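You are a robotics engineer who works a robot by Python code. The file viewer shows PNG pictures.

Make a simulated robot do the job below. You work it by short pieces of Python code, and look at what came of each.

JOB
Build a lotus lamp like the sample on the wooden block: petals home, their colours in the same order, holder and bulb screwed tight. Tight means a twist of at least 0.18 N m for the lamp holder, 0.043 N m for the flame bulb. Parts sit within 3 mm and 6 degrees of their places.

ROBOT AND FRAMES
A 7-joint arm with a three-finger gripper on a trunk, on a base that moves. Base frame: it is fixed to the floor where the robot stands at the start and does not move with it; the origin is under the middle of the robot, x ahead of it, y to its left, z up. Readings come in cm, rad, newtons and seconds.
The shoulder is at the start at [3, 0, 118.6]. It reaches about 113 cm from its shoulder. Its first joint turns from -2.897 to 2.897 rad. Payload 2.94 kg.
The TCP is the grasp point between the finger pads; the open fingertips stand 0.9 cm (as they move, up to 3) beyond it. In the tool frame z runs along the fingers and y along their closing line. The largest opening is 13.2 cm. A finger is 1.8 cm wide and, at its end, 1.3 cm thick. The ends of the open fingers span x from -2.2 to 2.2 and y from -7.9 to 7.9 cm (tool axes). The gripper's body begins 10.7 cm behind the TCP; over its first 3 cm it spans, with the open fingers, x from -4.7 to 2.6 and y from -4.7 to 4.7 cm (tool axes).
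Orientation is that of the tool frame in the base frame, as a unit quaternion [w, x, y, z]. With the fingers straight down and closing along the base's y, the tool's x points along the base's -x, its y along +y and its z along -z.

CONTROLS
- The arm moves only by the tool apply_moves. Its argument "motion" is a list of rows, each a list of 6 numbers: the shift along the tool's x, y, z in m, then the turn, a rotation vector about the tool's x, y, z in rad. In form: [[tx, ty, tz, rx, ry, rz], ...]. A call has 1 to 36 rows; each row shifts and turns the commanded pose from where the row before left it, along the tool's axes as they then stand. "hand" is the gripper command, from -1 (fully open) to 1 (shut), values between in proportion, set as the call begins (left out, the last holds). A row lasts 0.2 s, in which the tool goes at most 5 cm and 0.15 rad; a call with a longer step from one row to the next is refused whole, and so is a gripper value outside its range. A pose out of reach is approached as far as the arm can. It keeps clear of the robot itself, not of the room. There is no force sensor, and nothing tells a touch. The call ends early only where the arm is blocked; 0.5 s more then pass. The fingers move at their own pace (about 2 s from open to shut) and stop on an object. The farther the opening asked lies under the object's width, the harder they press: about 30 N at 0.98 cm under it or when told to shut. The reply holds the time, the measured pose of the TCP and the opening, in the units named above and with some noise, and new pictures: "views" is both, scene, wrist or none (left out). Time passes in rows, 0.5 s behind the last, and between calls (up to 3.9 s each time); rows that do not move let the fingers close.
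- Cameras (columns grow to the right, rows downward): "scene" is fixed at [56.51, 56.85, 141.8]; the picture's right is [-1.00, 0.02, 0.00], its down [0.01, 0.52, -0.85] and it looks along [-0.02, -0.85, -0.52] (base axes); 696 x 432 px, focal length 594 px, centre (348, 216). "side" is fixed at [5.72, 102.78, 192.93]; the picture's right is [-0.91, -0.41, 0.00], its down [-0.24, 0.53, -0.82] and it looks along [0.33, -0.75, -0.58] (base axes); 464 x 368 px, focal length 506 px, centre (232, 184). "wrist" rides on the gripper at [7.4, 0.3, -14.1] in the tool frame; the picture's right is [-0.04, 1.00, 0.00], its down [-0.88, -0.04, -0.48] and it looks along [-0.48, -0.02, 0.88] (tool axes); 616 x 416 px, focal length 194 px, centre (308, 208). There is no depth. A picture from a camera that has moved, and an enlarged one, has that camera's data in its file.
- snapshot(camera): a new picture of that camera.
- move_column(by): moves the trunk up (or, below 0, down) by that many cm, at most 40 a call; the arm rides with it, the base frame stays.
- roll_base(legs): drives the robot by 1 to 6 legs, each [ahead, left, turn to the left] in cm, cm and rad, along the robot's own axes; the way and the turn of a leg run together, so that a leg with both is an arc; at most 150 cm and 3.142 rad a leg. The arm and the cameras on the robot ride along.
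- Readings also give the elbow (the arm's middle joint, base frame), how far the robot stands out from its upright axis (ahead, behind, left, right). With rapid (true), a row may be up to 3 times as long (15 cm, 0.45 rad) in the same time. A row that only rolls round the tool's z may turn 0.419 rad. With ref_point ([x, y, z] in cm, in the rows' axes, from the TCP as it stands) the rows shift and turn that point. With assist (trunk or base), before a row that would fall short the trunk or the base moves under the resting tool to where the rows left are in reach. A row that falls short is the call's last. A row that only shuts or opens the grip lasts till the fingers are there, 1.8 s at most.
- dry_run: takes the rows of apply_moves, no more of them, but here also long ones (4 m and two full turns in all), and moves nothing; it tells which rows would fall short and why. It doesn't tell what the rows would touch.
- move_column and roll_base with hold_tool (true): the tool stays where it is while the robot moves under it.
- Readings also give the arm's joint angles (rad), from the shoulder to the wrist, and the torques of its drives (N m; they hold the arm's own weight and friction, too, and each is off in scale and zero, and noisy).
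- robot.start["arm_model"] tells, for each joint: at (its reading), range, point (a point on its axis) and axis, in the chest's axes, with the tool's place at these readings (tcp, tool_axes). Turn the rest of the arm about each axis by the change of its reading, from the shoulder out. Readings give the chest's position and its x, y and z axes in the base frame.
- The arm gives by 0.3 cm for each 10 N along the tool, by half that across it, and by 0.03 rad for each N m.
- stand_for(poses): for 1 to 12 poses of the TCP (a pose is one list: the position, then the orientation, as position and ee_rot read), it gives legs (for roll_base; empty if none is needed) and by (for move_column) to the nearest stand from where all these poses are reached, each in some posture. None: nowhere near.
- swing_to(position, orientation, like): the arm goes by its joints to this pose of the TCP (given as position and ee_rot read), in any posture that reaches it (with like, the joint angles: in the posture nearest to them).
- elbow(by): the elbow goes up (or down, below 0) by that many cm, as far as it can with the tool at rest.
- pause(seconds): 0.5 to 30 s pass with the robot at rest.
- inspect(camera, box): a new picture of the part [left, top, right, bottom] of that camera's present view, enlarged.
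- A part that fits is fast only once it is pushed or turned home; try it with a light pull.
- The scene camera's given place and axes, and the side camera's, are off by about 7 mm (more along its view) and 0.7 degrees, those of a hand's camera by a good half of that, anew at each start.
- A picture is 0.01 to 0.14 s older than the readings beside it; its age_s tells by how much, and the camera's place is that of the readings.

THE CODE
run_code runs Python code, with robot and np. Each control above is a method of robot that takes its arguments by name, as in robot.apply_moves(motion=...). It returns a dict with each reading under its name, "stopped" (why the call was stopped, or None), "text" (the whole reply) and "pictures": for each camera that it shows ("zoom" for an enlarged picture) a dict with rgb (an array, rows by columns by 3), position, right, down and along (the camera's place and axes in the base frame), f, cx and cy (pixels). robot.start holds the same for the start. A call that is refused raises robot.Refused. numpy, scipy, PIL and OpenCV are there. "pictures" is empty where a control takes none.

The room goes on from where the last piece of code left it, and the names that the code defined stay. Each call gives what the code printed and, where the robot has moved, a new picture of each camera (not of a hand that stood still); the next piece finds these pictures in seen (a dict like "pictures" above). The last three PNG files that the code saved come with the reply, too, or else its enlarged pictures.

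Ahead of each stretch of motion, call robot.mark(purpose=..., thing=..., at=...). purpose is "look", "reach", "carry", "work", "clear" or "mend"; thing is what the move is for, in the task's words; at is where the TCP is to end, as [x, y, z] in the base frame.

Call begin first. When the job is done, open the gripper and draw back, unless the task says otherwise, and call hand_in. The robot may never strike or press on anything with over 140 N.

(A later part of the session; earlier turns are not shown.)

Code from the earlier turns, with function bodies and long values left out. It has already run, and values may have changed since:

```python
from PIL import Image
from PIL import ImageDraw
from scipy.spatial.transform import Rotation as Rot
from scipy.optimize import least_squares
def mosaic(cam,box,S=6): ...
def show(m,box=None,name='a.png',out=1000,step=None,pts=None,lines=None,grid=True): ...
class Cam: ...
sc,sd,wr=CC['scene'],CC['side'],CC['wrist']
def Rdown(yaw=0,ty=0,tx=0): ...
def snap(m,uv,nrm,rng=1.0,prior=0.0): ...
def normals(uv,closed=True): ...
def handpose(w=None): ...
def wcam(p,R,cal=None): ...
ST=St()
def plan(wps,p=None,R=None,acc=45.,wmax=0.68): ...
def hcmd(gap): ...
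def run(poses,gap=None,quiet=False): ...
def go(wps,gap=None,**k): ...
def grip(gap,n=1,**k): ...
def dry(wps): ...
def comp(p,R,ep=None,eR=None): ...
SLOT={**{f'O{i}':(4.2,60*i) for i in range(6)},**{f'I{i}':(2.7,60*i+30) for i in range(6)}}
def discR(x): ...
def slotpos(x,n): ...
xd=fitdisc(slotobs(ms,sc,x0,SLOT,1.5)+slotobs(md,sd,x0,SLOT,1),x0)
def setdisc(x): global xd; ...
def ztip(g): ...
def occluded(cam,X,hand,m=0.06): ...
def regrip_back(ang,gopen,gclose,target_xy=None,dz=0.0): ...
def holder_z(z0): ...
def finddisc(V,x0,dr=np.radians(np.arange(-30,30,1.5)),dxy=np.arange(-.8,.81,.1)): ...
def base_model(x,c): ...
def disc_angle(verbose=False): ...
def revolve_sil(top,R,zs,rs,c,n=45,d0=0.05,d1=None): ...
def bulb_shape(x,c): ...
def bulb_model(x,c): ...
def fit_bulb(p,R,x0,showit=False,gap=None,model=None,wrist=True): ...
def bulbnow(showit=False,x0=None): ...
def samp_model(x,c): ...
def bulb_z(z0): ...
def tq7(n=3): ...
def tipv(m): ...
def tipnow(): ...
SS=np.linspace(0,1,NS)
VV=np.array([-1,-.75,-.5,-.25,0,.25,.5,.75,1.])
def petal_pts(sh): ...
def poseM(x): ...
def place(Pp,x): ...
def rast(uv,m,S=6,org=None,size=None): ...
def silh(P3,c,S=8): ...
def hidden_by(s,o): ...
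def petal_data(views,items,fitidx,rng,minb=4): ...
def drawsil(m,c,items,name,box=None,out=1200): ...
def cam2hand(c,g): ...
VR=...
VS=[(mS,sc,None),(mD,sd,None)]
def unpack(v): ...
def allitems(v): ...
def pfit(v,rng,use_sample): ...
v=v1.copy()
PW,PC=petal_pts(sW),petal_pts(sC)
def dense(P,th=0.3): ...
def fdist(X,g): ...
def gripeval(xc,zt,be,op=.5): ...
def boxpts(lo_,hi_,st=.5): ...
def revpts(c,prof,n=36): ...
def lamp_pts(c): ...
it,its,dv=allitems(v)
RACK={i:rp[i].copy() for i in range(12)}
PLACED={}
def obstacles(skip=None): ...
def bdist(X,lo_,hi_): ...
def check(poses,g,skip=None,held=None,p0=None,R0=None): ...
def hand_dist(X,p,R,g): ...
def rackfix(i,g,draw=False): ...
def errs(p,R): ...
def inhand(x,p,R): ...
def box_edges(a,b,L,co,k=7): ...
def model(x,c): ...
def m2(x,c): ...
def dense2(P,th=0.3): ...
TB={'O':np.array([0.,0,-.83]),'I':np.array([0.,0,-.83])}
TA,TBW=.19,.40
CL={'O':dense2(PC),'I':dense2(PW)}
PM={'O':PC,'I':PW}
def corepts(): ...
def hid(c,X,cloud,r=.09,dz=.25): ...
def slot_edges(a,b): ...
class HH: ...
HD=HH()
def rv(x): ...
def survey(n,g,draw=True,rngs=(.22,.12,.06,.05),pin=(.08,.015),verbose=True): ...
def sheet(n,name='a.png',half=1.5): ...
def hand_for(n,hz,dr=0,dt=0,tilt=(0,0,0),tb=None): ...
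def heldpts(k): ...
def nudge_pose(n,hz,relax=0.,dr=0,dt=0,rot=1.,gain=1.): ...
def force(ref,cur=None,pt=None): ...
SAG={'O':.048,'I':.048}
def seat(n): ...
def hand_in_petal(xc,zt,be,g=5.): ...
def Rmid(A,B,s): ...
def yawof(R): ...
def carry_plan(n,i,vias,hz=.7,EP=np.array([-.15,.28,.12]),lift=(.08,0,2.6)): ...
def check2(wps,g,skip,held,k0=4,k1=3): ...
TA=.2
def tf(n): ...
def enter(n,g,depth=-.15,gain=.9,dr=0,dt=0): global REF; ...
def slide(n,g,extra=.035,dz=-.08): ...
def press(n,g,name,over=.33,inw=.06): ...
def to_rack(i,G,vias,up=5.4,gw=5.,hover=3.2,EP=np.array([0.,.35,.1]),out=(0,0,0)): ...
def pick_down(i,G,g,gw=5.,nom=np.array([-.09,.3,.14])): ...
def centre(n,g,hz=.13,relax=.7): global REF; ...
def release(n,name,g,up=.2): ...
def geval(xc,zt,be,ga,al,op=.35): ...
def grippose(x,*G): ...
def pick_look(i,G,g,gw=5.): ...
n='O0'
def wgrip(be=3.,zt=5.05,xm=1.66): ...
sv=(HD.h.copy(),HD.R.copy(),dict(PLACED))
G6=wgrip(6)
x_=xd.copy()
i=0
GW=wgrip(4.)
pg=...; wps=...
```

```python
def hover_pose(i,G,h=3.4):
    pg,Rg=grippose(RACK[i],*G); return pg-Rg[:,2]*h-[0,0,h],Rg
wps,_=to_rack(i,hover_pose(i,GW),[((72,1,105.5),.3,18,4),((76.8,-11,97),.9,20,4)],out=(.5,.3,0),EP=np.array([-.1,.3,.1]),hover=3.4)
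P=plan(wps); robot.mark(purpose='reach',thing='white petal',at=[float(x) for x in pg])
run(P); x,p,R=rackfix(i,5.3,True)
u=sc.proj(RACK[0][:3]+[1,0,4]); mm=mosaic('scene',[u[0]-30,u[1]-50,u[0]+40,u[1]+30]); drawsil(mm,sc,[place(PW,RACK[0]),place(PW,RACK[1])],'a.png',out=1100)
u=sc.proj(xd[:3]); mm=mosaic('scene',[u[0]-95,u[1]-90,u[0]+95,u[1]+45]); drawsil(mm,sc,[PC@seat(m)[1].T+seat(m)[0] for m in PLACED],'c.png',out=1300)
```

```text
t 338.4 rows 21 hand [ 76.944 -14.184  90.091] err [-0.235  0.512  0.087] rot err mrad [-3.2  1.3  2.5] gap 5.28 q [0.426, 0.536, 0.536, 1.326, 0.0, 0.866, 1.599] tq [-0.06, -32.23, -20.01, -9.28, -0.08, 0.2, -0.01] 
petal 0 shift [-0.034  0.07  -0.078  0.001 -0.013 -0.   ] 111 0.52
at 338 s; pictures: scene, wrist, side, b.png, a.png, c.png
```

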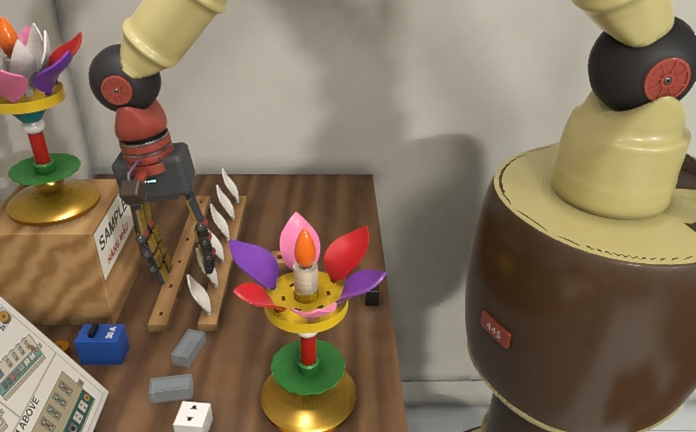

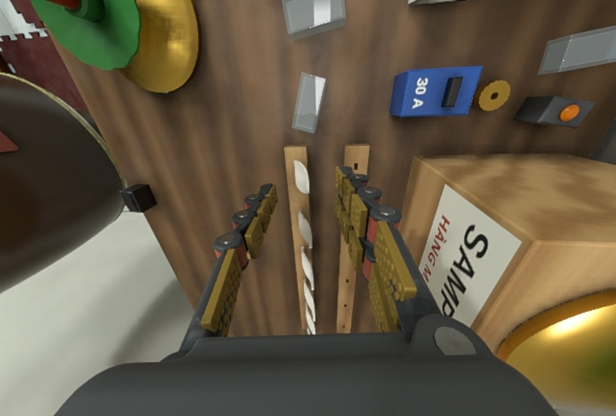

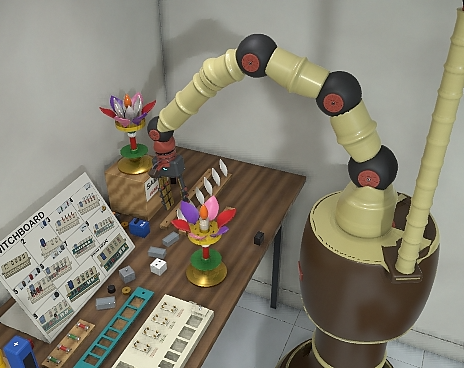

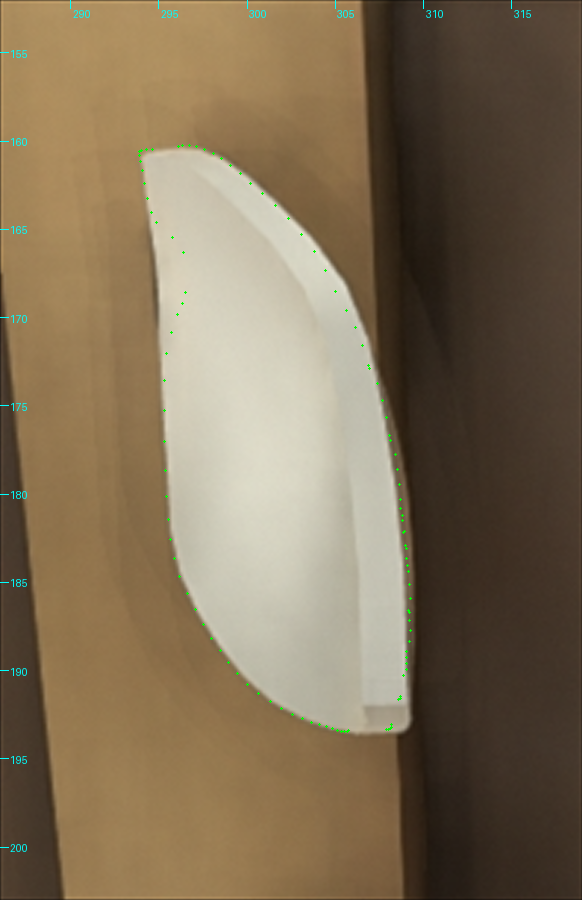

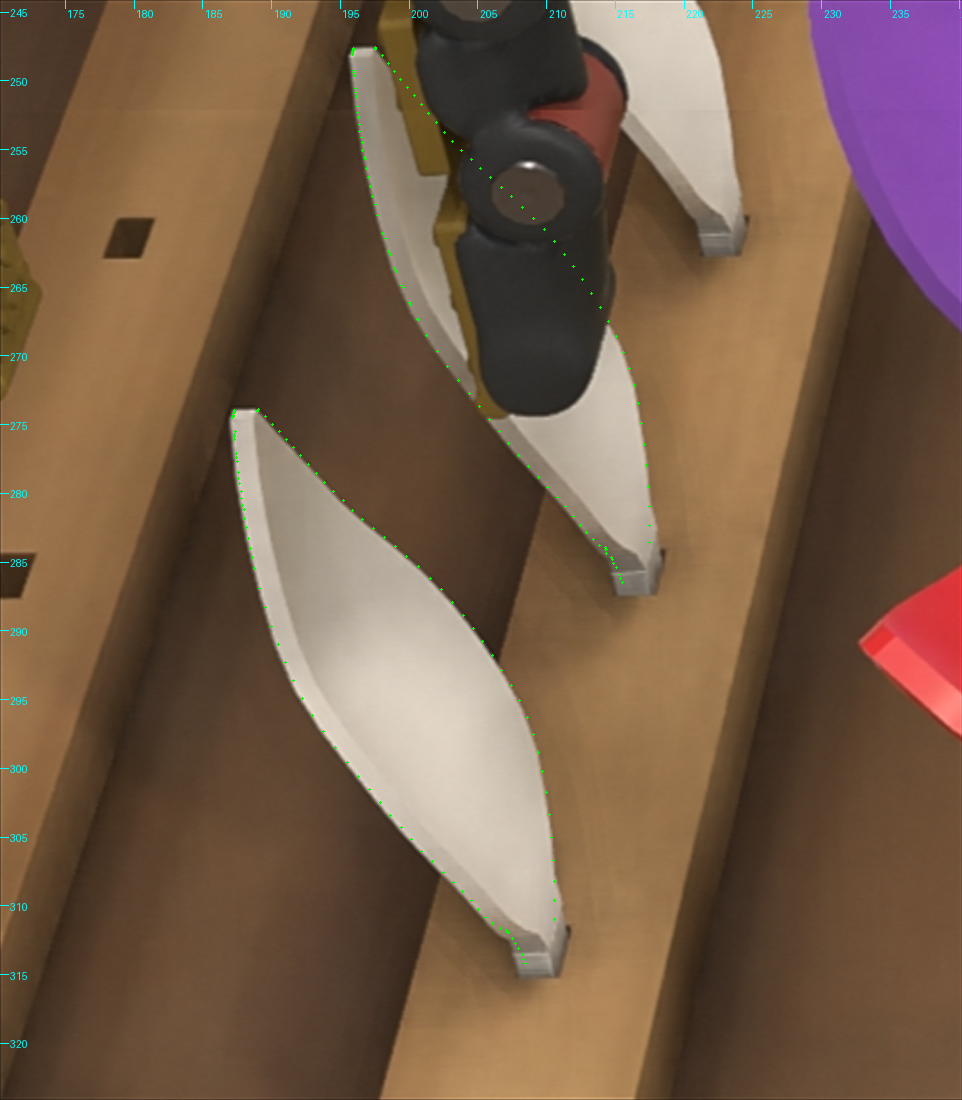

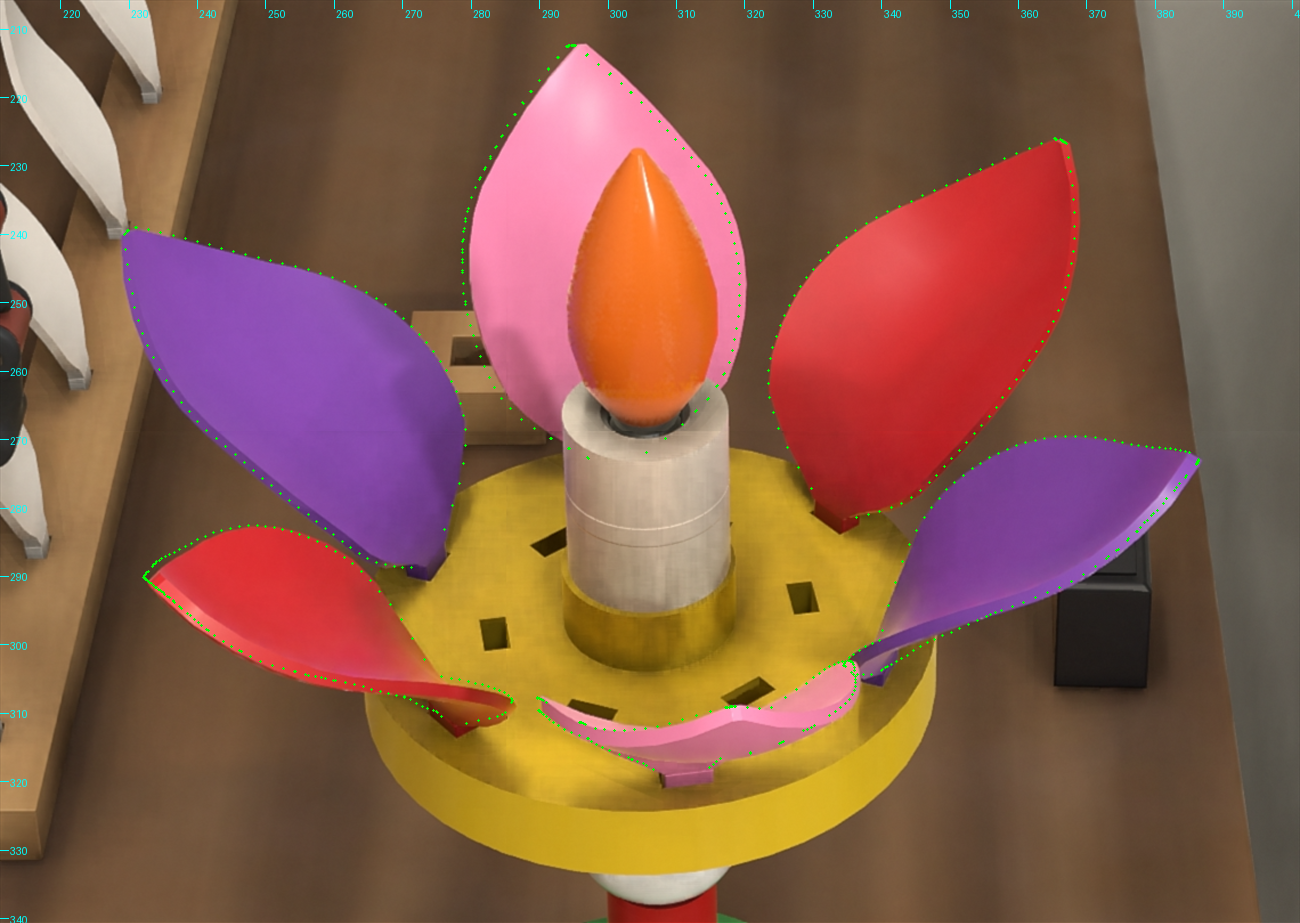

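```python
p,R=handpose(); cw=wcam(p,R); mw=mosaic('wrist',[280,150,330,340]); VW=[(m,c,h) for m,c,h in VR]+[(mw,cw,(p,R,5.28))]
from scipy.interpolate import BSpline
def basis(nc):
    t=np.r_[[0]*3,np.linspace(0,1,nc-2),[1]*3]; return BSpline.design_matrix(np.clip(SS,0,1-1e-9),t,3).toarray()
BW,BS=basis(16),basis(9)
def wshape(s):
    w=BW@s[:16]; sx=BS@s[16:25]; c=BS@s[25:34]; z=s[34]+SS*(s[35]-s[34]); t=s[36]; ex=s[37]
    tg=np.c_[np.gradient(sx),np.gradient(z)]; tg/=np.linalg.norm(tg,axis=1,keepdims=True); nn=np.c_[tg[:,1],0*z,-tg[:,0]]
    mid=np.c_[sx,0*z,z][:,None]-(c[:,None]*np.abs(VV[None])**ex)[...,None]*nn[:,None]+(w[:,None]*VV[None])[...,None]*np.array([0,1.,0])
    return np.stack([mid-nn[:,None]*t/2,mid+nn[:,None]*t/2])
mid=PW.mean(0); zz=.35+SS*(7.92-.35)
s0=np.r_[np.linalg.lstsq(BW,np.interp(zz,mid[:,8,2],mid[:,8,1]),rcond=None)[0],np.linalg.lstsq(BS,np.interp(zz,mid[:,4,2],mid[:,4,0]),rcond=None)[0],np.linalg.lstsq(BS,np.interp(zz,mid[:,4,2],mid[:,4,0]-mid[:,8,0]),rcond=None)[0],.45,7.92,.25,2.]
s0[0]=.4; s0[16]=0.02; s0[25]=.03
sW,sC,rp,sp,dv=unpack(v); nV=len(VW)
y0=np.r_[s0,rp[0,:3],rp[0,4],np.r_[dv,[[0,0,0]]].ravel()]; pri=np.r_[.03,[.3]*15,.06,[.3]*8,.03,[.2]*8,.08,.15,.05,.3,.03,.03,.01,.02,[.03]*(3*nV-3),[.1]*3]
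def witems(y):
    P=wshape(y[:38]); X=rp[:6].copy(); X[:,:3]+=y[38:41]-rp[0,:3]; X[:,4]=y[41]; return P,X,[place(P,x) for x in X],[place(P,x) for x in sp[:6]]
y=y0.copy()
for rng in (.15,.1,.07):
    P,X,itw,isw=witems(y); dvv=y[42:].reshape(-1,3); Vs=[(m,Cam(c.name,c.pos+dvv[k],c.R),h) for k,(m,c,h) in enumerate(VW)]; ix={id(c):k for k,(m,c,h) in enumerate(Vs)}
    D1=petal_data(Vs[:-1],itw+it[6:],range(6),rng)+petal_data(Vs[-1:],itw,range(4),rng); D2=petal_data(VS,isw+its[6:],range(6),rng)
    def f(z):
        P,X,a,b=witems(z); dz=z[42:].reshape(-1,3); r=[]
        for c,i_,idx,e,n_,w in D1: k=ix[id(c)]; r.append(((c.proj(a[i_].reshape(-1,3)[idx]-(dz[k]-dvv[k]))-e)*n_).sum(1)*w*(1. if k==nV-1 else .5))
        for c,i_,idx,e,n_,w in D2: r.append(((c.proj(b[i_].reshape(-1,3)[idx])-e)*n_).sum(1)*w*.5)
        return np.concatenate(r+[np.diff(z[16:25],3)/.1,np.diff(z[25:34],3)/.1,np.diff(z[:16],3)/.15,(z-y0)/pri])
    o=least_squares(f,y,loss='soft_l1',x_scale=pri,max_nfev=12); y=o.x; print(len(o.fun),o.cost,np.median(np.abs(o.fun)))
P,X,itw,isw=witems(y); print(y[34:42],y[-3:]); mid=P.mean(0); print(np.c_[mid[:,4][:,[0,2]],mid[:,8]][::3])
drawsil(mw,Cam('wrist',cw.pos+y[-3:],cw.R),itw,'b.png',[280,155,325,255],1300); drawsil(VS[0][0],sc,isw,'a.png',[0,15,60,100],1000)
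```

```text
4410 1172.2613561728897 0.31139703094052784
4250 886.0314312452322 0.2981399988268171
4271 709.3450874878555 0.2599338462493095
[  0.647   8.078   0.241   2.228  74.326 -14.377  79.454   0.067] [ 0.031 -0.085 -0.026]
[[ 0.133  0.647 -0.066  0.392  0.658]
 [ 0.185  1.204  0.011  0.842  1.231]
 [ 0.3    1.762  0.077  1.232  1.819]
 [ 0.467  2.319  0.208  1.458  2.408]
 [ 0.677  2.876  0.405  1.589  2.987]
 [ 0.917  3.434  0.643  1.648  3.557]
 [ 1.172  3.991  0.902  1.635  4.115]
 [ 1.423  4.548  1.166  1.556  4.659]
 [ 1.642  5.106  1.41   1.421  5.184]
 [ 1.785  5.663  1.595  1.234  5.695]
 [ 1.835  6.22   1.707  1.015  6.225]
 [ 1.849  6.778  1.785  0.755  6.78 ]
 [ 1.878  7.335  1.863  0.444  7.336]
 [ 1.877  7.892  1.879  0.08   7.892]]
at 338 s; pictures: b.png, a.png
```

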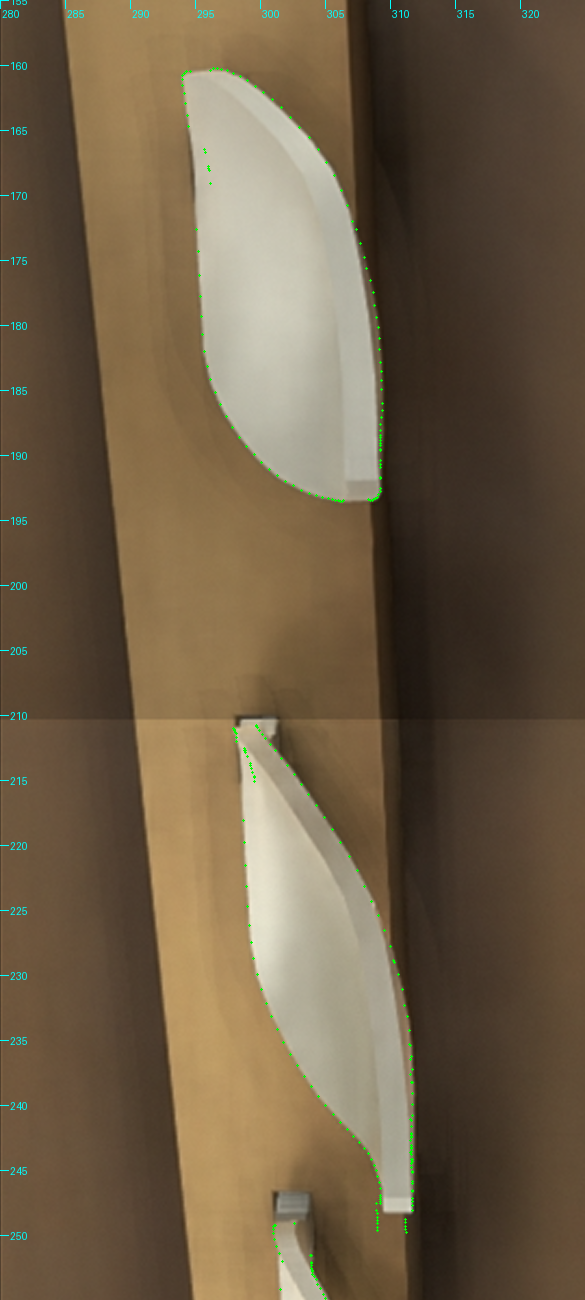

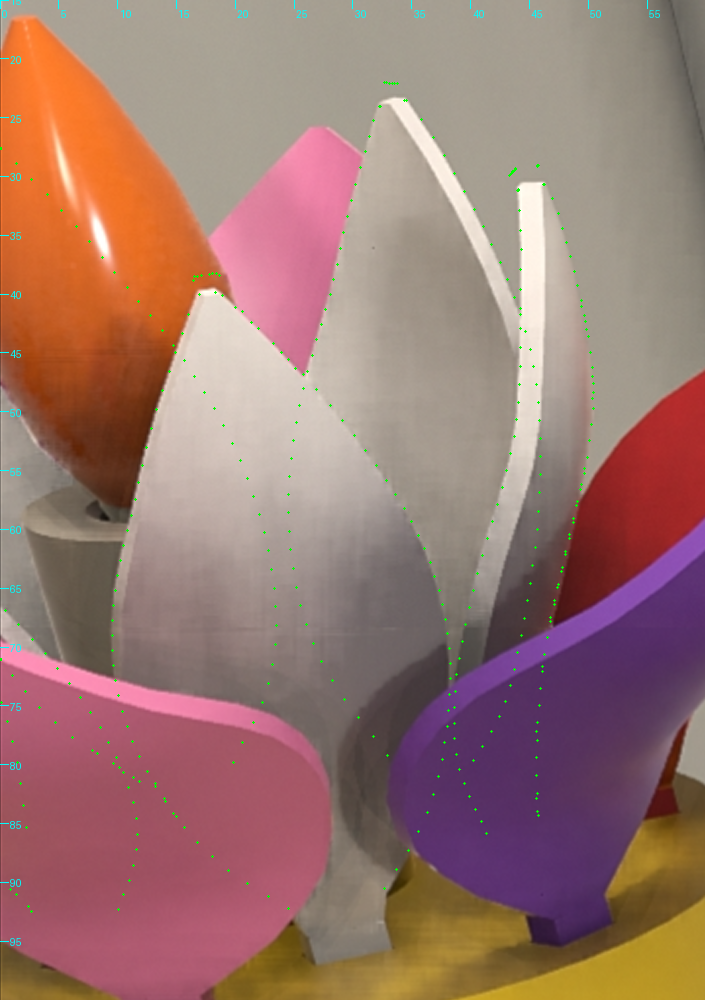

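```python
y0=np.r_[y,0,0,0]; y0[35]=7.92; y0[34]=.55; y0[16]=0; y0[25]=.02; y0[0]=.4; y0[15]=.07; y0[38]=74.42; y0[37]=2; y0[42:42+3*nV]=np.r_[dv,[[0,0,0]]].ravel()
pri=np.r_[.005,[.3]*14,.005,.005,[.3]*8,.01,[.2]*7,.02,.02,.005,.05,.1,.08,.03,.01,.02,[.03]*(3*nV-3),[.1]*3,[.06]*3]
def witems(y):
    P=wshape(y[:38]); X=rp[:6].copy(); X[:,:3]+=y[38:41]-rp[0,:3]; X[:,4]=y[41]; return P,X,[place(P,x) for x in X],[place(P,x)+y[-3:] for x in sp[:6]]
y=y0.copy()
for rng in (.15,.12,.1,.07):
    P,X,itw,isw=witems(y); dvv=y[42:-3].reshape(-1,3); Vs=[(m,Cam(c.name,c.pos+dvv[k],c.R),h) for k,(m,c,h) in enumerate(VW)]; ix={id(c):k for k,(m,c,h) in enumerate(Vs)}
    D1=petal_data(Vs[:-1],itw+it[6:],range(6),rng)+petal_data(Vs[-1:],itw,range(4),rng); D2=petal_data(VS,isw+its[6:],range(6),rng)
    def f(z):
        P,X,a,b=witems(z); dz=z[42:-3].reshape(-1,3); r=[]
        for c,i_,idx,e,n_,w in D1: k=ix[id(c)]; r.append(((c.proj(a[i_].reshape(-1,3)[idx]-(dz[k]-dvv[k]))-e)*n_).sum(1)*w*(1. if k==nV-1 else .5))
        for c,i_,idx,e,n_,w in D2: r.append(((c.proj(b[i_].reshape(-1,3)[idx])-e)*n_).sum(1)*w*.5)
        return np.concatenate(r+[np.diff(z[16:25],3)/.1,np.diff(z[25:34],3)/.1,np.diff(z[:16],3)/.15])
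    g_=lambda z:np.r_[np.sign(f(z))*np.sqrt(2*(np.sqrt(1+f(z)**2)-1)),(z-y0)/pri]
    o=least_squares(g_,y,x_scale=pri,max_nfev=8); y=o.x; print(len(o.fun),o.cost,np.median(np.abs(o.fun)))
P,X,itw,isw=witems(y); print(y[34:42],y[-6:]); mid=P.mean(0); print(np.c_[mid[:,4][:,[0,2]],mid[:,8]][::3])
drawsil(mw,Cam('wrist',cw.pos+y[-6:-3],cw.R),itw,'b.png',[280,155,325,255],1300); drawsil(VS[0][0],sc,isw,'a.png',[0,15,60,100],1000)
```

```text
4164 1140.8013206521987 0.22762729233209367
4237 852.5183977962848 0.23878687653047642
4205 745.1685145227445 0.23023905701457867
4201 628.598390383613 0.2249781591427843
[  0.572   7.921   0.25    1.606  74.281 -14.377  79.466   0.072] [ 0.038 -0.065  0.011  0.083 -0.132 -0.039]
[[-0.003  0.572 -0.034  0.399  0.581]
 [ 0.153  1.124  0.045  0.804  1.155]
 [ 0.316  1.675  0.104  1.198  1.741]
 [ 0.499  2.226  0.223  1.436  2.323]
 [ 0.705  2.777  0.408  1.575  2.894]
 [ 0.933  3.328  0.634  1.642  3.457]
 [ 1.175  3.879  0.882  1.64   4.009]
 [ 1.416  4.43   1.14   1.572  4.547]
 [ 1.63   4.982  1.384  1.452  5.065]
 [ 1.778  5.533  1.577  1.276  5.57 ]
 [ 1.841  6.084  1.7    1.065  6.092]
 [ 1.858  6.635  1.783  0.815  6.637]
 [ 1.875  7.186  1.857  0.522  7.187]
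 [ 1.9    7.737  1.9    0.19   7.737]]
at 338 s; pictures: b.png, a.png
```

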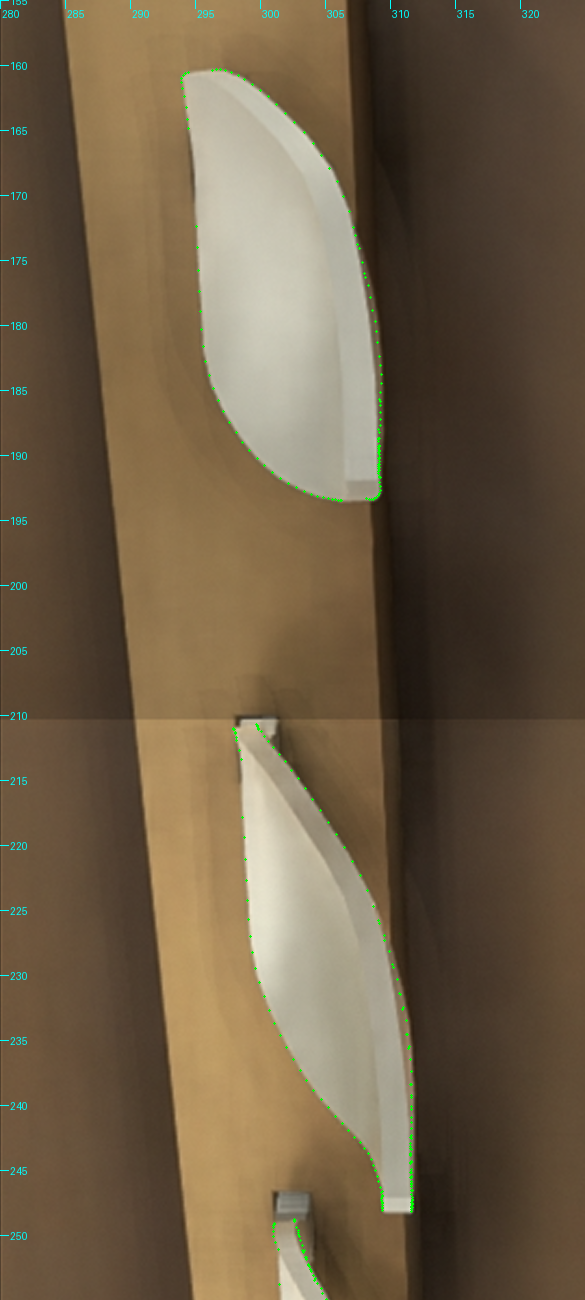

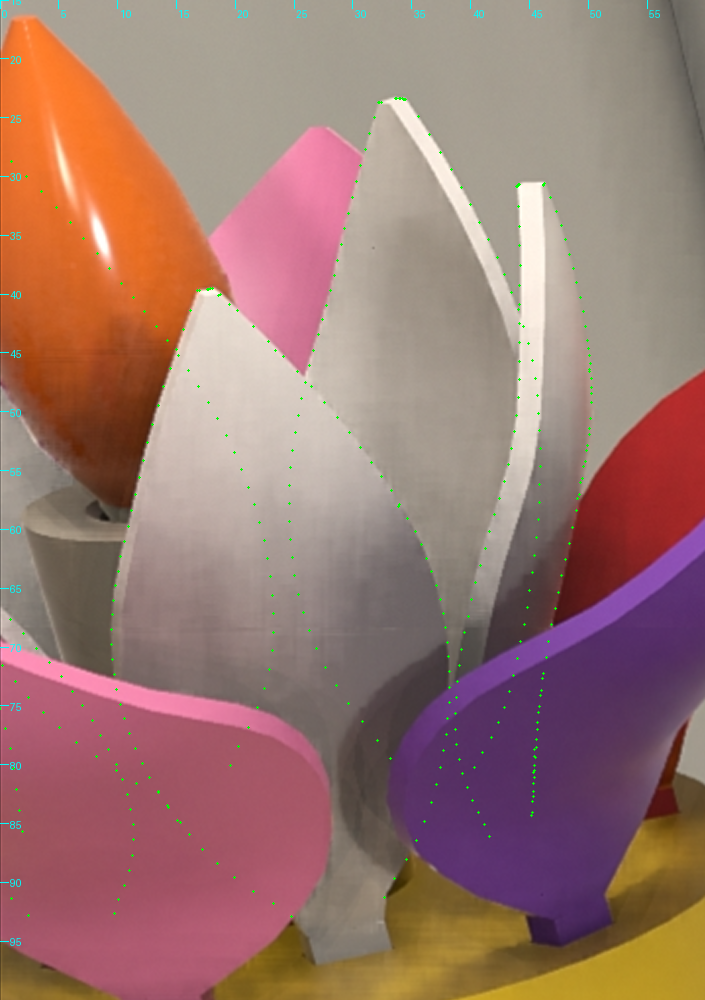

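```python
PW=P; DW=dense(PW,.27); CL['I']=dense2(PW,.27); PM['I']=PW; TB['I']=np.array([.04,0,-.74]); SAG['I']=.055
for k in range(6): RACK[k]=X[k].copy()
def wgrip(be=7.5,tilt=12.,back=0.,zp=6.,xp=1.73,below=1.3):
    R=rv([0,np.radians(be),0])@Rdown(-np.pi/2)@rv([0,-np.radians(tilt),0]); p=np.array([xp,0,zp])+R[:,2]*(below-ztip(.45))
    Q=rv([0,-back,0]); c=np.array([0,0,-.25]); return c+Q@(p-c),Q@R
GW=wgrip(back=.028); G6=wgrip(); print(GW)
sv=(HD.h.copy(),HD.R.copy(),dict(PLACED))
HD.h,HD.R=-G6[1].T@G6[0],G6[1].T
for m in ('I2','I3','I4','I5','I0','I1'):
    if m in('I2','I1'):
        Pq=[hand_for(m,z) for z in (10,6,3,1,-1)]; print(m,Pq[-1][0].round(1),end=' ')
        check(Pq[1:],.45,None,heldpts('I'),*Pq[0]); check(Pq[1:],1.5,None,None,*Pq[0])
    pq,Rq=hand_for(m,.1); c=wcam(pq,Rq); a=pq+Rq@HD.h; A=Rq@HD.R; E=np.concatenate(box_edges(TA,TBW,1.1,A.T@(c.pos-a)-TB['I']))+TB['I']; Ew=E@A.T+a
    fixed=np.concatenate([corepts(),CL['I']@A.T+a]+[CL[q[0]]@seat(q)[1].T+seat(q)[0] for q in PLACED])
    out=[]
    for cc in (c,sc,sd):
        E=np.concatenate(box_edges(TA,TBW,1.1,A.T@(cc.pos-a)-TB['I']))+TB['I']; Ew=E@A.T+a
        vis=~hid(cc,Ew,fixed,.04)&~occluded(cc,Ew,(pq,Rq,.45),0); S=np.array([slotpos(xd,q)[0] for q in SLOT if q not in PLACED]); out.append((int(vis.sum()),len(vis),int((~hid(cc,S,fixed,.04)&~occluded(cc,S,(pq,Rq,.45),0)).sum())))
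    print(m,'tab points seen, slots seen',out); PLACED[m]='white'
HD.h,HD.R=sv[:2]; PLACED.clear(); PLACED.update(sv[2])
```

```text
(array([1.66 , 0.22 , 7.073]), array([[-0.021,  0.995, -0.1  ],
       [ 0.978,  0.   , -0.208],
       [-0.207, -0.103, -0.973]]))
I2 [ 54.3   0.3 102.6] clear (fingers, body, held) {'lamp': [1.11, 4.33, 0.03], 'O1': [4.01, 9.0, 2.96], 'O2': [1.28, 8.17, 1.23], 'O3': [1.06, 6.25, 1.23], 'O4': [3.88, 9.0, 2.96]}
clear (fingers, body, held) {'lamp': [0.54, 4.33], 'O2': [0.83, 8.17], 'O3': [0.57, 6.25]}
I2 tab points seen, slots seen [(31, 33, 5), (33, 33, 5), (33, 33, 4)]
I3 tab points seen, slots seen [(31, 33, 4), (0, 33, 4), (33, 33, 3)]
I4 tab points seen, slots seen [(31, 33, 4), (22, 33, 4), (0, 33, 2)]
I5 tab points seen, slots seen [(31, 33, 3), (33, 33, 3), (33, 33, 2)]
I0 tab points seen, slots seen [(31, 33, 2), (31, 33, 2), (33, 33, 1)]
I1 [ 55.7   4.6 102.6] clear (fingers, body, held) {'lamp': [1.11, 4.33, 0.05], 'O1': [1.28, 8.17, 1.23], 'O2': [1.06, 6.25, 1.23], 'O3': [3.88, 9.0, 2.96], 'O0': [4.01, 9.0, 2.96], 'I2': [1.26, 5.36, 0.34], 'I3': [4.61, 6.52, 3.45], 'I5': [4.51, 8.21, 3.45], 'I0': [1.31, 7.21, 0.34]}
clear (fingers, body, held) {'lamp': [0.54, 4.33], 'O1': [0.83, 8.17], 'O2': [0.57, 6.25], 'I2': [1.7, 5.36], 'I0': [1.45, 7.21]}
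I1 tab points seen, slots seen [(31, 33, 1), (30, 33, 1), (21, 33, 0)]
at 338 s; pictures: none, as the robot has not moved
```

```python
def wpick_down(i,g0,g1=1.6,nom=np.array([-.12,.33,.12])):
    x,p,R=rackfix(i,g0); sh=x[:3]-RACK[i][:3]; pg,Rg=grippose(x,*GW); ep,eR=errs(p,R); e=ep-sh; k=np.array([.2,.5,.5])
    pc,Rc=comp(pg-sh,Rg,k*e+(1-k)*nom,eR*.7); d=ST.p-pc; print('e',e.round(2),'correction',(-d).round(2))
    go([(pc+np.array([.16,0,1])*d[2]*.55,Rc,8,.8),(pc,Rc,5)],gap=g1)
    return pick_look(i,GW,g1)
x=wpick_down(0,5.28)
u=sc.proj(RACK[0][:3]+[1,0,5]); mm=mosaic('scene',[u[0]-45,u[1]-45,u[0]+35,u[1]+35]); show(mm,name='a.png',out=1000)
```

```text
petal 0 shift [-0.046  0.058 -0.023 -0.001 -0.001  0.001] 135 0.23
e [-0.19  0.45  0.11] correction [-0.61  0.14 -3.71]
t 340.0 rows 5 hand [ 76.441 -14.04   86.566] err [-0.128  0.516  0.277] rot err mrad [ 0.9  0.8 -1.1] gap 1.65 q [0.342, 0.623, 0.541, 1.276, -0.237, 0.906, 1.836] tq [0.71, -33.42, -19.47, -9.05, -0.29, 0.44, -0.07] 
petal 0 shift [-0.121  0.05  -0.1    0.001 -0.001 -0.005] 115 0.37
hand off the planned grip [0.102 0.104 0.27 ] [ 0.06 -0.03  0.2 ]
at 340 s; pictures: scene, wrist, side, b.png, a.png
```

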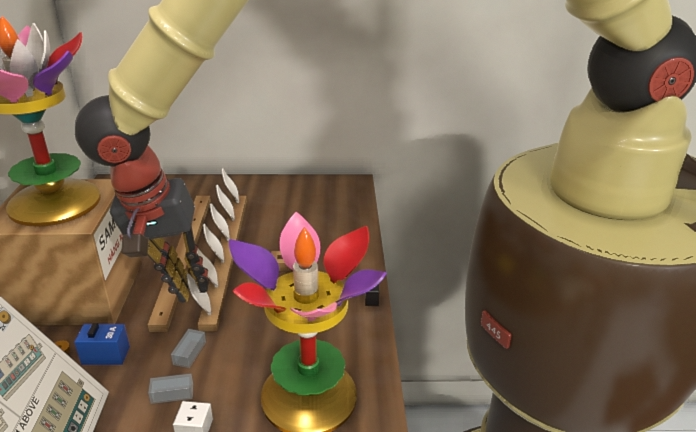

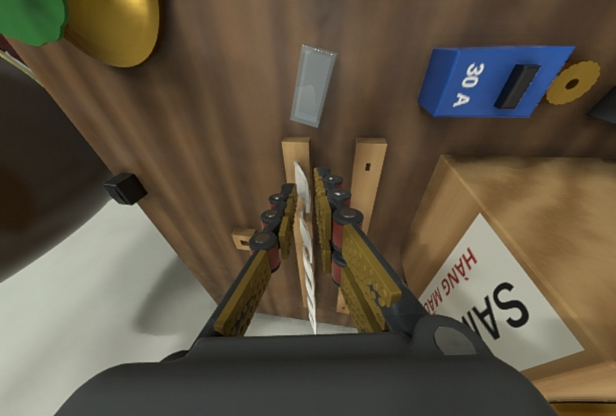

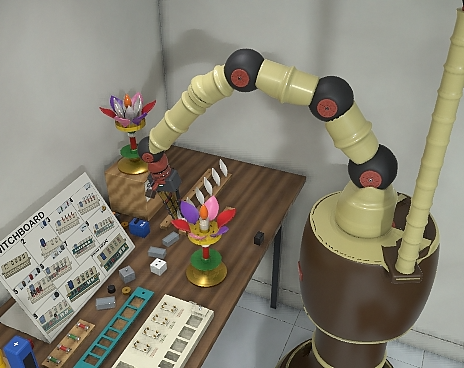

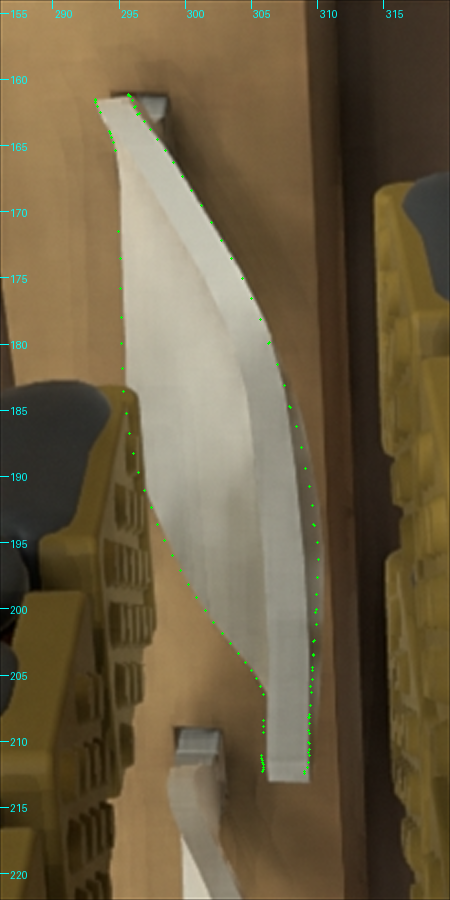

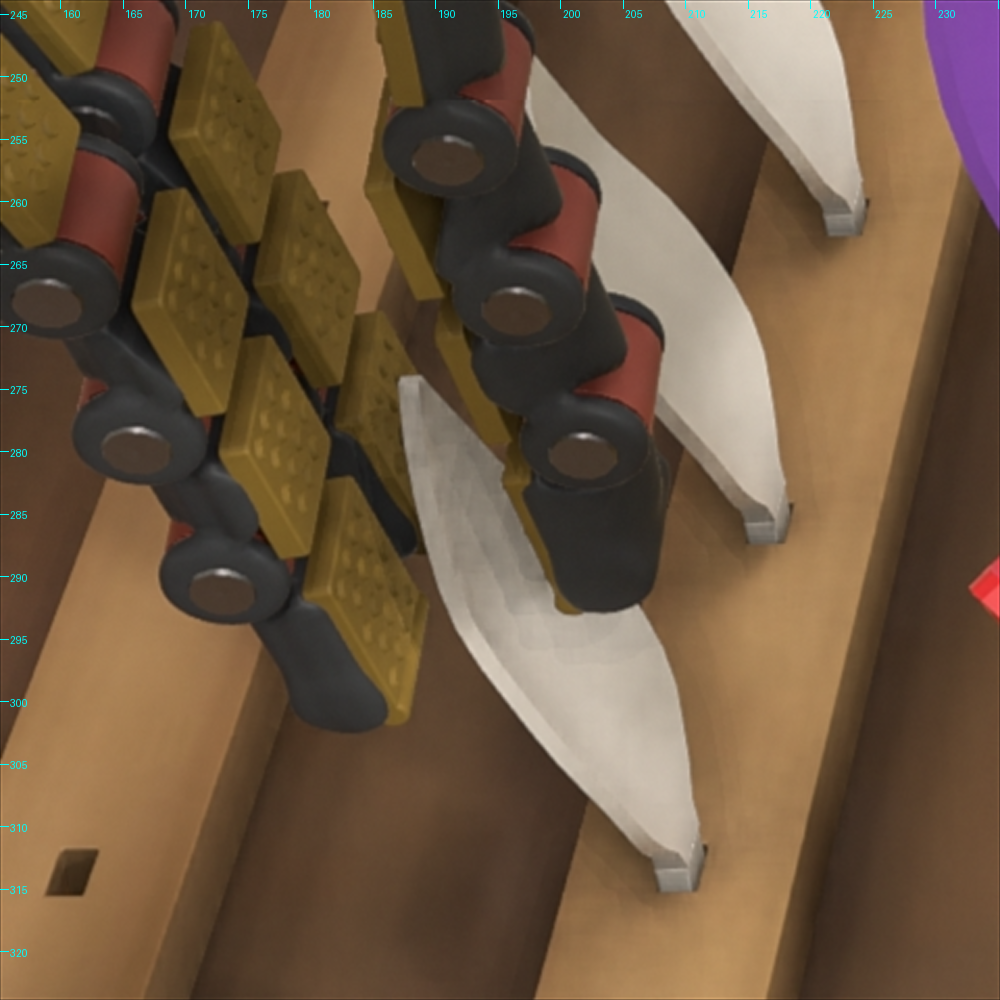

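```python
go([(ST.p+[-.08,-.08,-.17],None,2)]); grip(0,1); print(hcmd(0))
x=pick_look(0,GW,.4)
u=sc.proj(RACK[0][:3]+[1,0,5]); mm=mosaic('scene',[u[0]-45,u[1]-45,u[0]+35,u[1]+35]); drawsil(mm,sc,[place(PW,RACK[0])],'a.png',out=1000)
```

```text
t 340.5 rows 1 hand [ 76.351 -14.146  86.337] err [-0.138  0.49   0.218] rot err mrad [ 0.4  3.2 -1.2] gap 1.65 q [0.344, 0.623, 0.545, 1.278, -0.239, 0.901, 1.834] tq [0.46, -33.01, -19.96, -9.61, -0.27, 0.5, -0.05] 
t 341.7 rows 1 hand [ 76.188 -14.088  86.469] err [-0.301  0.548  0.35 ] rot err mrad [-1.8 14.7 -2.7] gap 0.48 q [0.344, 0.632, 0.539, 1.269, -0.234, 0.918, 1.831] tq [0.25, -32.66, -21.16, -10.97, -0.44, -0.74, 0.01] 
1.0
petal 0 shift [ 0.004 -0.049  0.005  0.005 -0.079 -0.032] 46 0.92
hand off the planned grip [ 0.279  0.227 -0.091] [-0.18  5.24  1.66]
at 342 s; pictures: scene, wrist, side, b.png, a.png
```

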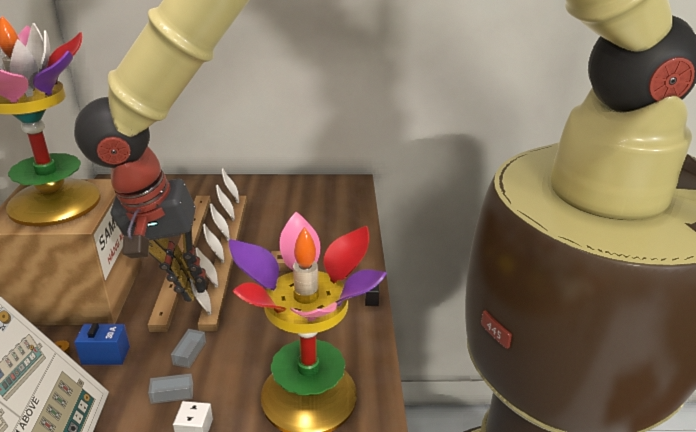

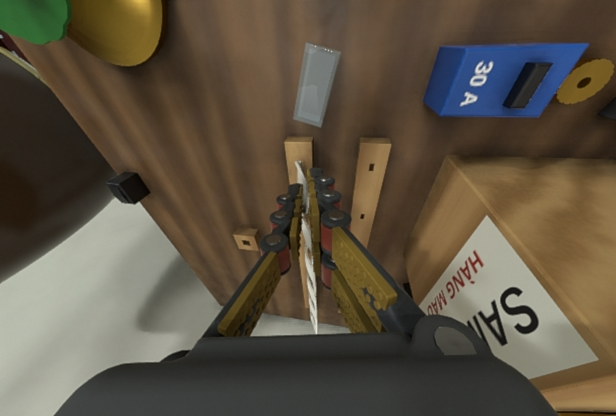

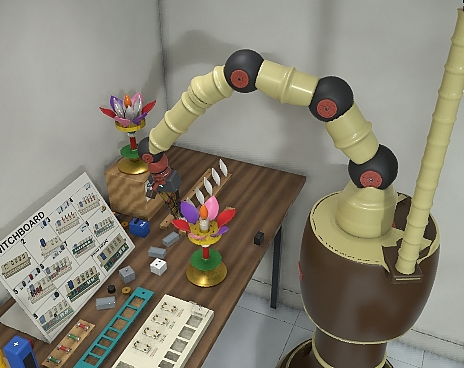

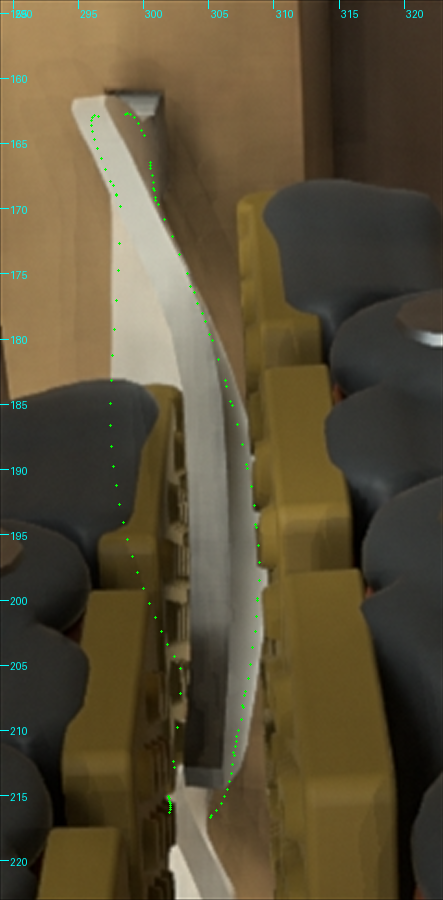

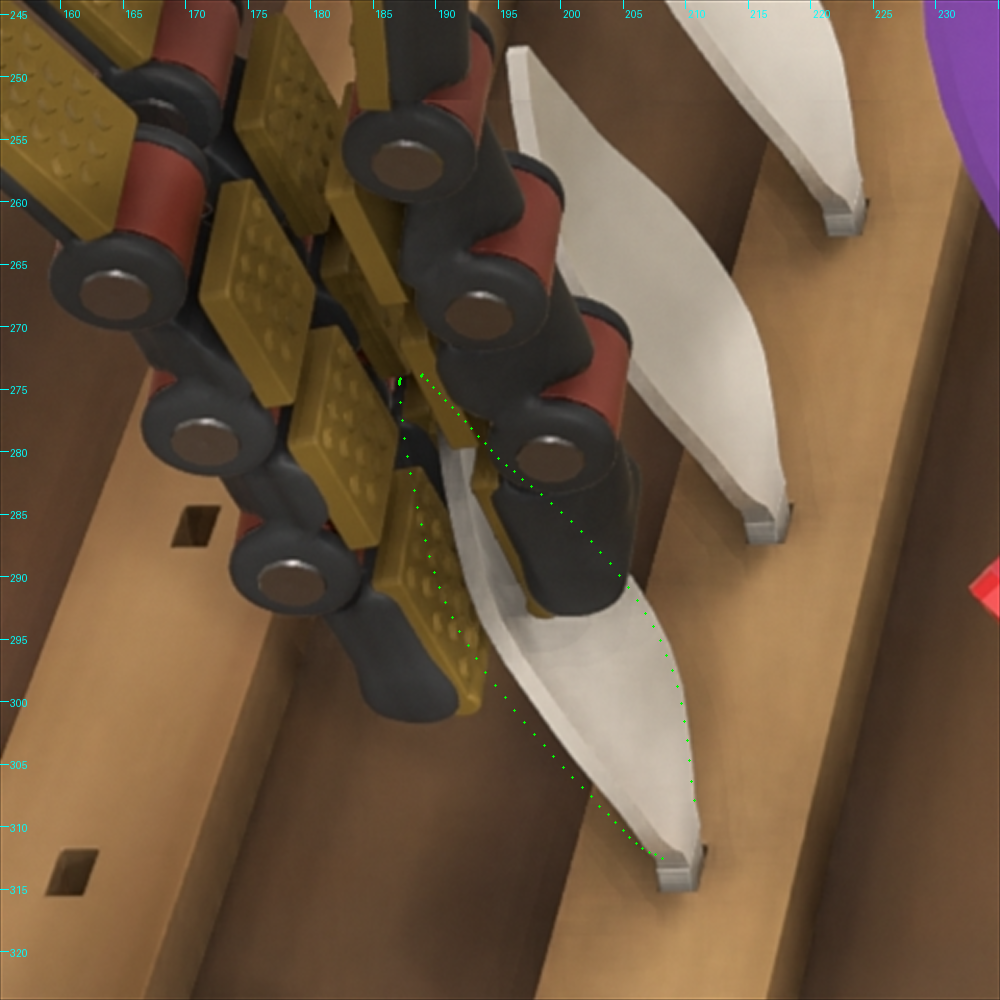

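```python
n='I2'; HD.h,HD.R=-G6[1].T@G6[0],G6[1].T
robot.mark(purpose='carry',thing='white petal',at=[float(x) for x in hand_for(n,-1)[0]])
go([(ST.p+[-.15,0,.25],None,2,.15),(ST.p+[-.2,0,2.4],None,5)]); del RACK[0]
def infit(k,g,pin=(.2,.05),rngs=(.4,.25,.15,.08,.05),others=()):
    """pose of the held petal in the hand, away from the lamp"""
    p0,R0=handpose(); h0,Hr0=HD.h,HD.R; P=PM[k]; tb=TB[k]; c0=h0+Hr0@[1.7,0,6]
    def geo(y):
        p,R=p0+y[:3],rv(y[3:6])@R0; Q=rv(y[9:12]); h,Hr=c0+y[6:9]+Q@(h0-c0),Q@Hr0; return p,R,p+R@h,R@Hr,tb+y[12:15]
    pri=np.r_[[.08]*3,[.002]*3,[pin[0]]*3,[pin[1]]*3,.04,.005,.04]; y=np.zeros(15); p,R,a,A,t=geo(y); M=[]
    for c in (wcam(p,R),sc,sd):
        u=c.proj(np.r_[P.reshape(-1,3),[tb]]@A.T+a); M.append(mosaic(c.name,[np.floor(u[:,0].min()-10),np.floor(u[:,1].min()-8),np.ceil(u[:,0].max()+10),np.ceil(u[:,1].max()+8)]))
    for it_,rng in enumerate(rngs):
        p,R,a,A,t=geo(y); D=[]
        for ci,m in enumerate(M):
            c=(wcam(p,R),sc,sd)[ci]; s=c.f/((a-c.pos)@c.R[:,2])
            for c_,_,idx,e,nr,w in petal_data([(m,c,(p,R,g))],[P@A.T+a]+list(others),[0],max(rng*(.6 if ci==0 else 1),.08)): D.append(('b',ci,idx,e,nr,w*.6,None))
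            E=box_edges(TA,TBW,1.1,A.T@(c.pos-a)-t)
            if E and it_>=len(rngs)-3:
                Ls=[(e+t)@A.T+a for e in E]; X=np.concatenate(Ls); uv=c.proj(X); nr=np.concatenate([normals(c.proj(L),False) for L in Ls])
                ok=~occluded(c,X,(p,R,g),.03)&~hid(c,X,CL[k]@A.T+a,.05); s_,b=snap(m,uv,nr,max(rng*s*.8,.34),prior=.4); ok&=b>2
                if ok.any(): D.append(('t',ci,ok,(uv+s_[:,None]*nr)[ok],nr[ok],np.sqrt(np.minimum(b[ok]/12,1))/(.07,.035,.035)[ci]/1.7,np.concatenate(E)))
        def f(y):
            p,R,a,A,t=geo(y); C=(wcam(p,R),sc,sd)
            return np.concatenate([((C[ci].proj(((ex[ok]+t) if kind=='t' else P.reshape(-1,3)[ok])@A.T+a)-e)*nr).sum(1)*w for kind,ci,ok,e,nr,w,ex in D]+[y/pri])
        o=least_squares(f,y,loss='soft_l1',x_scale=pri,max_nfev=15); y=o.x
    p,R,a,A,t=geo(y); HD.h,HD.R=R.T@(a-p),R.T@A; HD.tb=t
    print('in hand moved',y[6:9].round(2),np.degrees(y[9:12]).round(1),'tb',t.round(3),'hand',y[:3].round(2),'med',np.median(np.abs(o.fun)).round(2),len(o.fun))
    for m,c,nm in zip(M,(wcam(p,R),sc,sd),'abc'):
        Pw=P@A.T+a; s=silh(Pw,c); show(m,name=nm+'.png',out=900,lines=[c.proj((e+t)@A.T+a) for e in box_edges(TA,TBW,1.1,A.T@(c.pos-a)-t)],pts=None)
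        im=Image.open(nm+'.png'); d=ImageDraw.Draw(im); kk=900/max(m['rgb'].shape[:2])*6
        for q in s['uv'][s['ok']]: xx,yy=(q[0]-m['l'])*kk,(q[1]-m['t'])*kk; d.ellipse([xx-1.5,yy-1.5,xx+.5,yy+.5],fill=(0,255,0))
        im.save(nm+'.png')
G7_=wgrip(10.5); HD.h,HD.R=-G7_[1].T@G7_[0],G7_[1].T
infit('I',.48)
```

```text
t 343.1 rows 4 hand [ 76.192 -14.132  88.912] err [-0.098  0.504  0.393] rot err mrad [-0.2  2.8 -1.6] gap 0.48 q [0.344, 0.581, 0.534, 1.299, -0.232, 0.932, 1.826] tq [0.56, -32.02, -19.9, -8.93, -0.33, 0.6, -0.06] 
in hand moved [ 0.01 -0.01 -0.02] [-0.7  0.3 -1.3] tb [ 0.064 -0.001 -0.771] hand [ 0.06 -0.13 -0.01] med 0.27 208
at 343 s; pictures: scene, wrist, side, a.png, b.png, c.png
```

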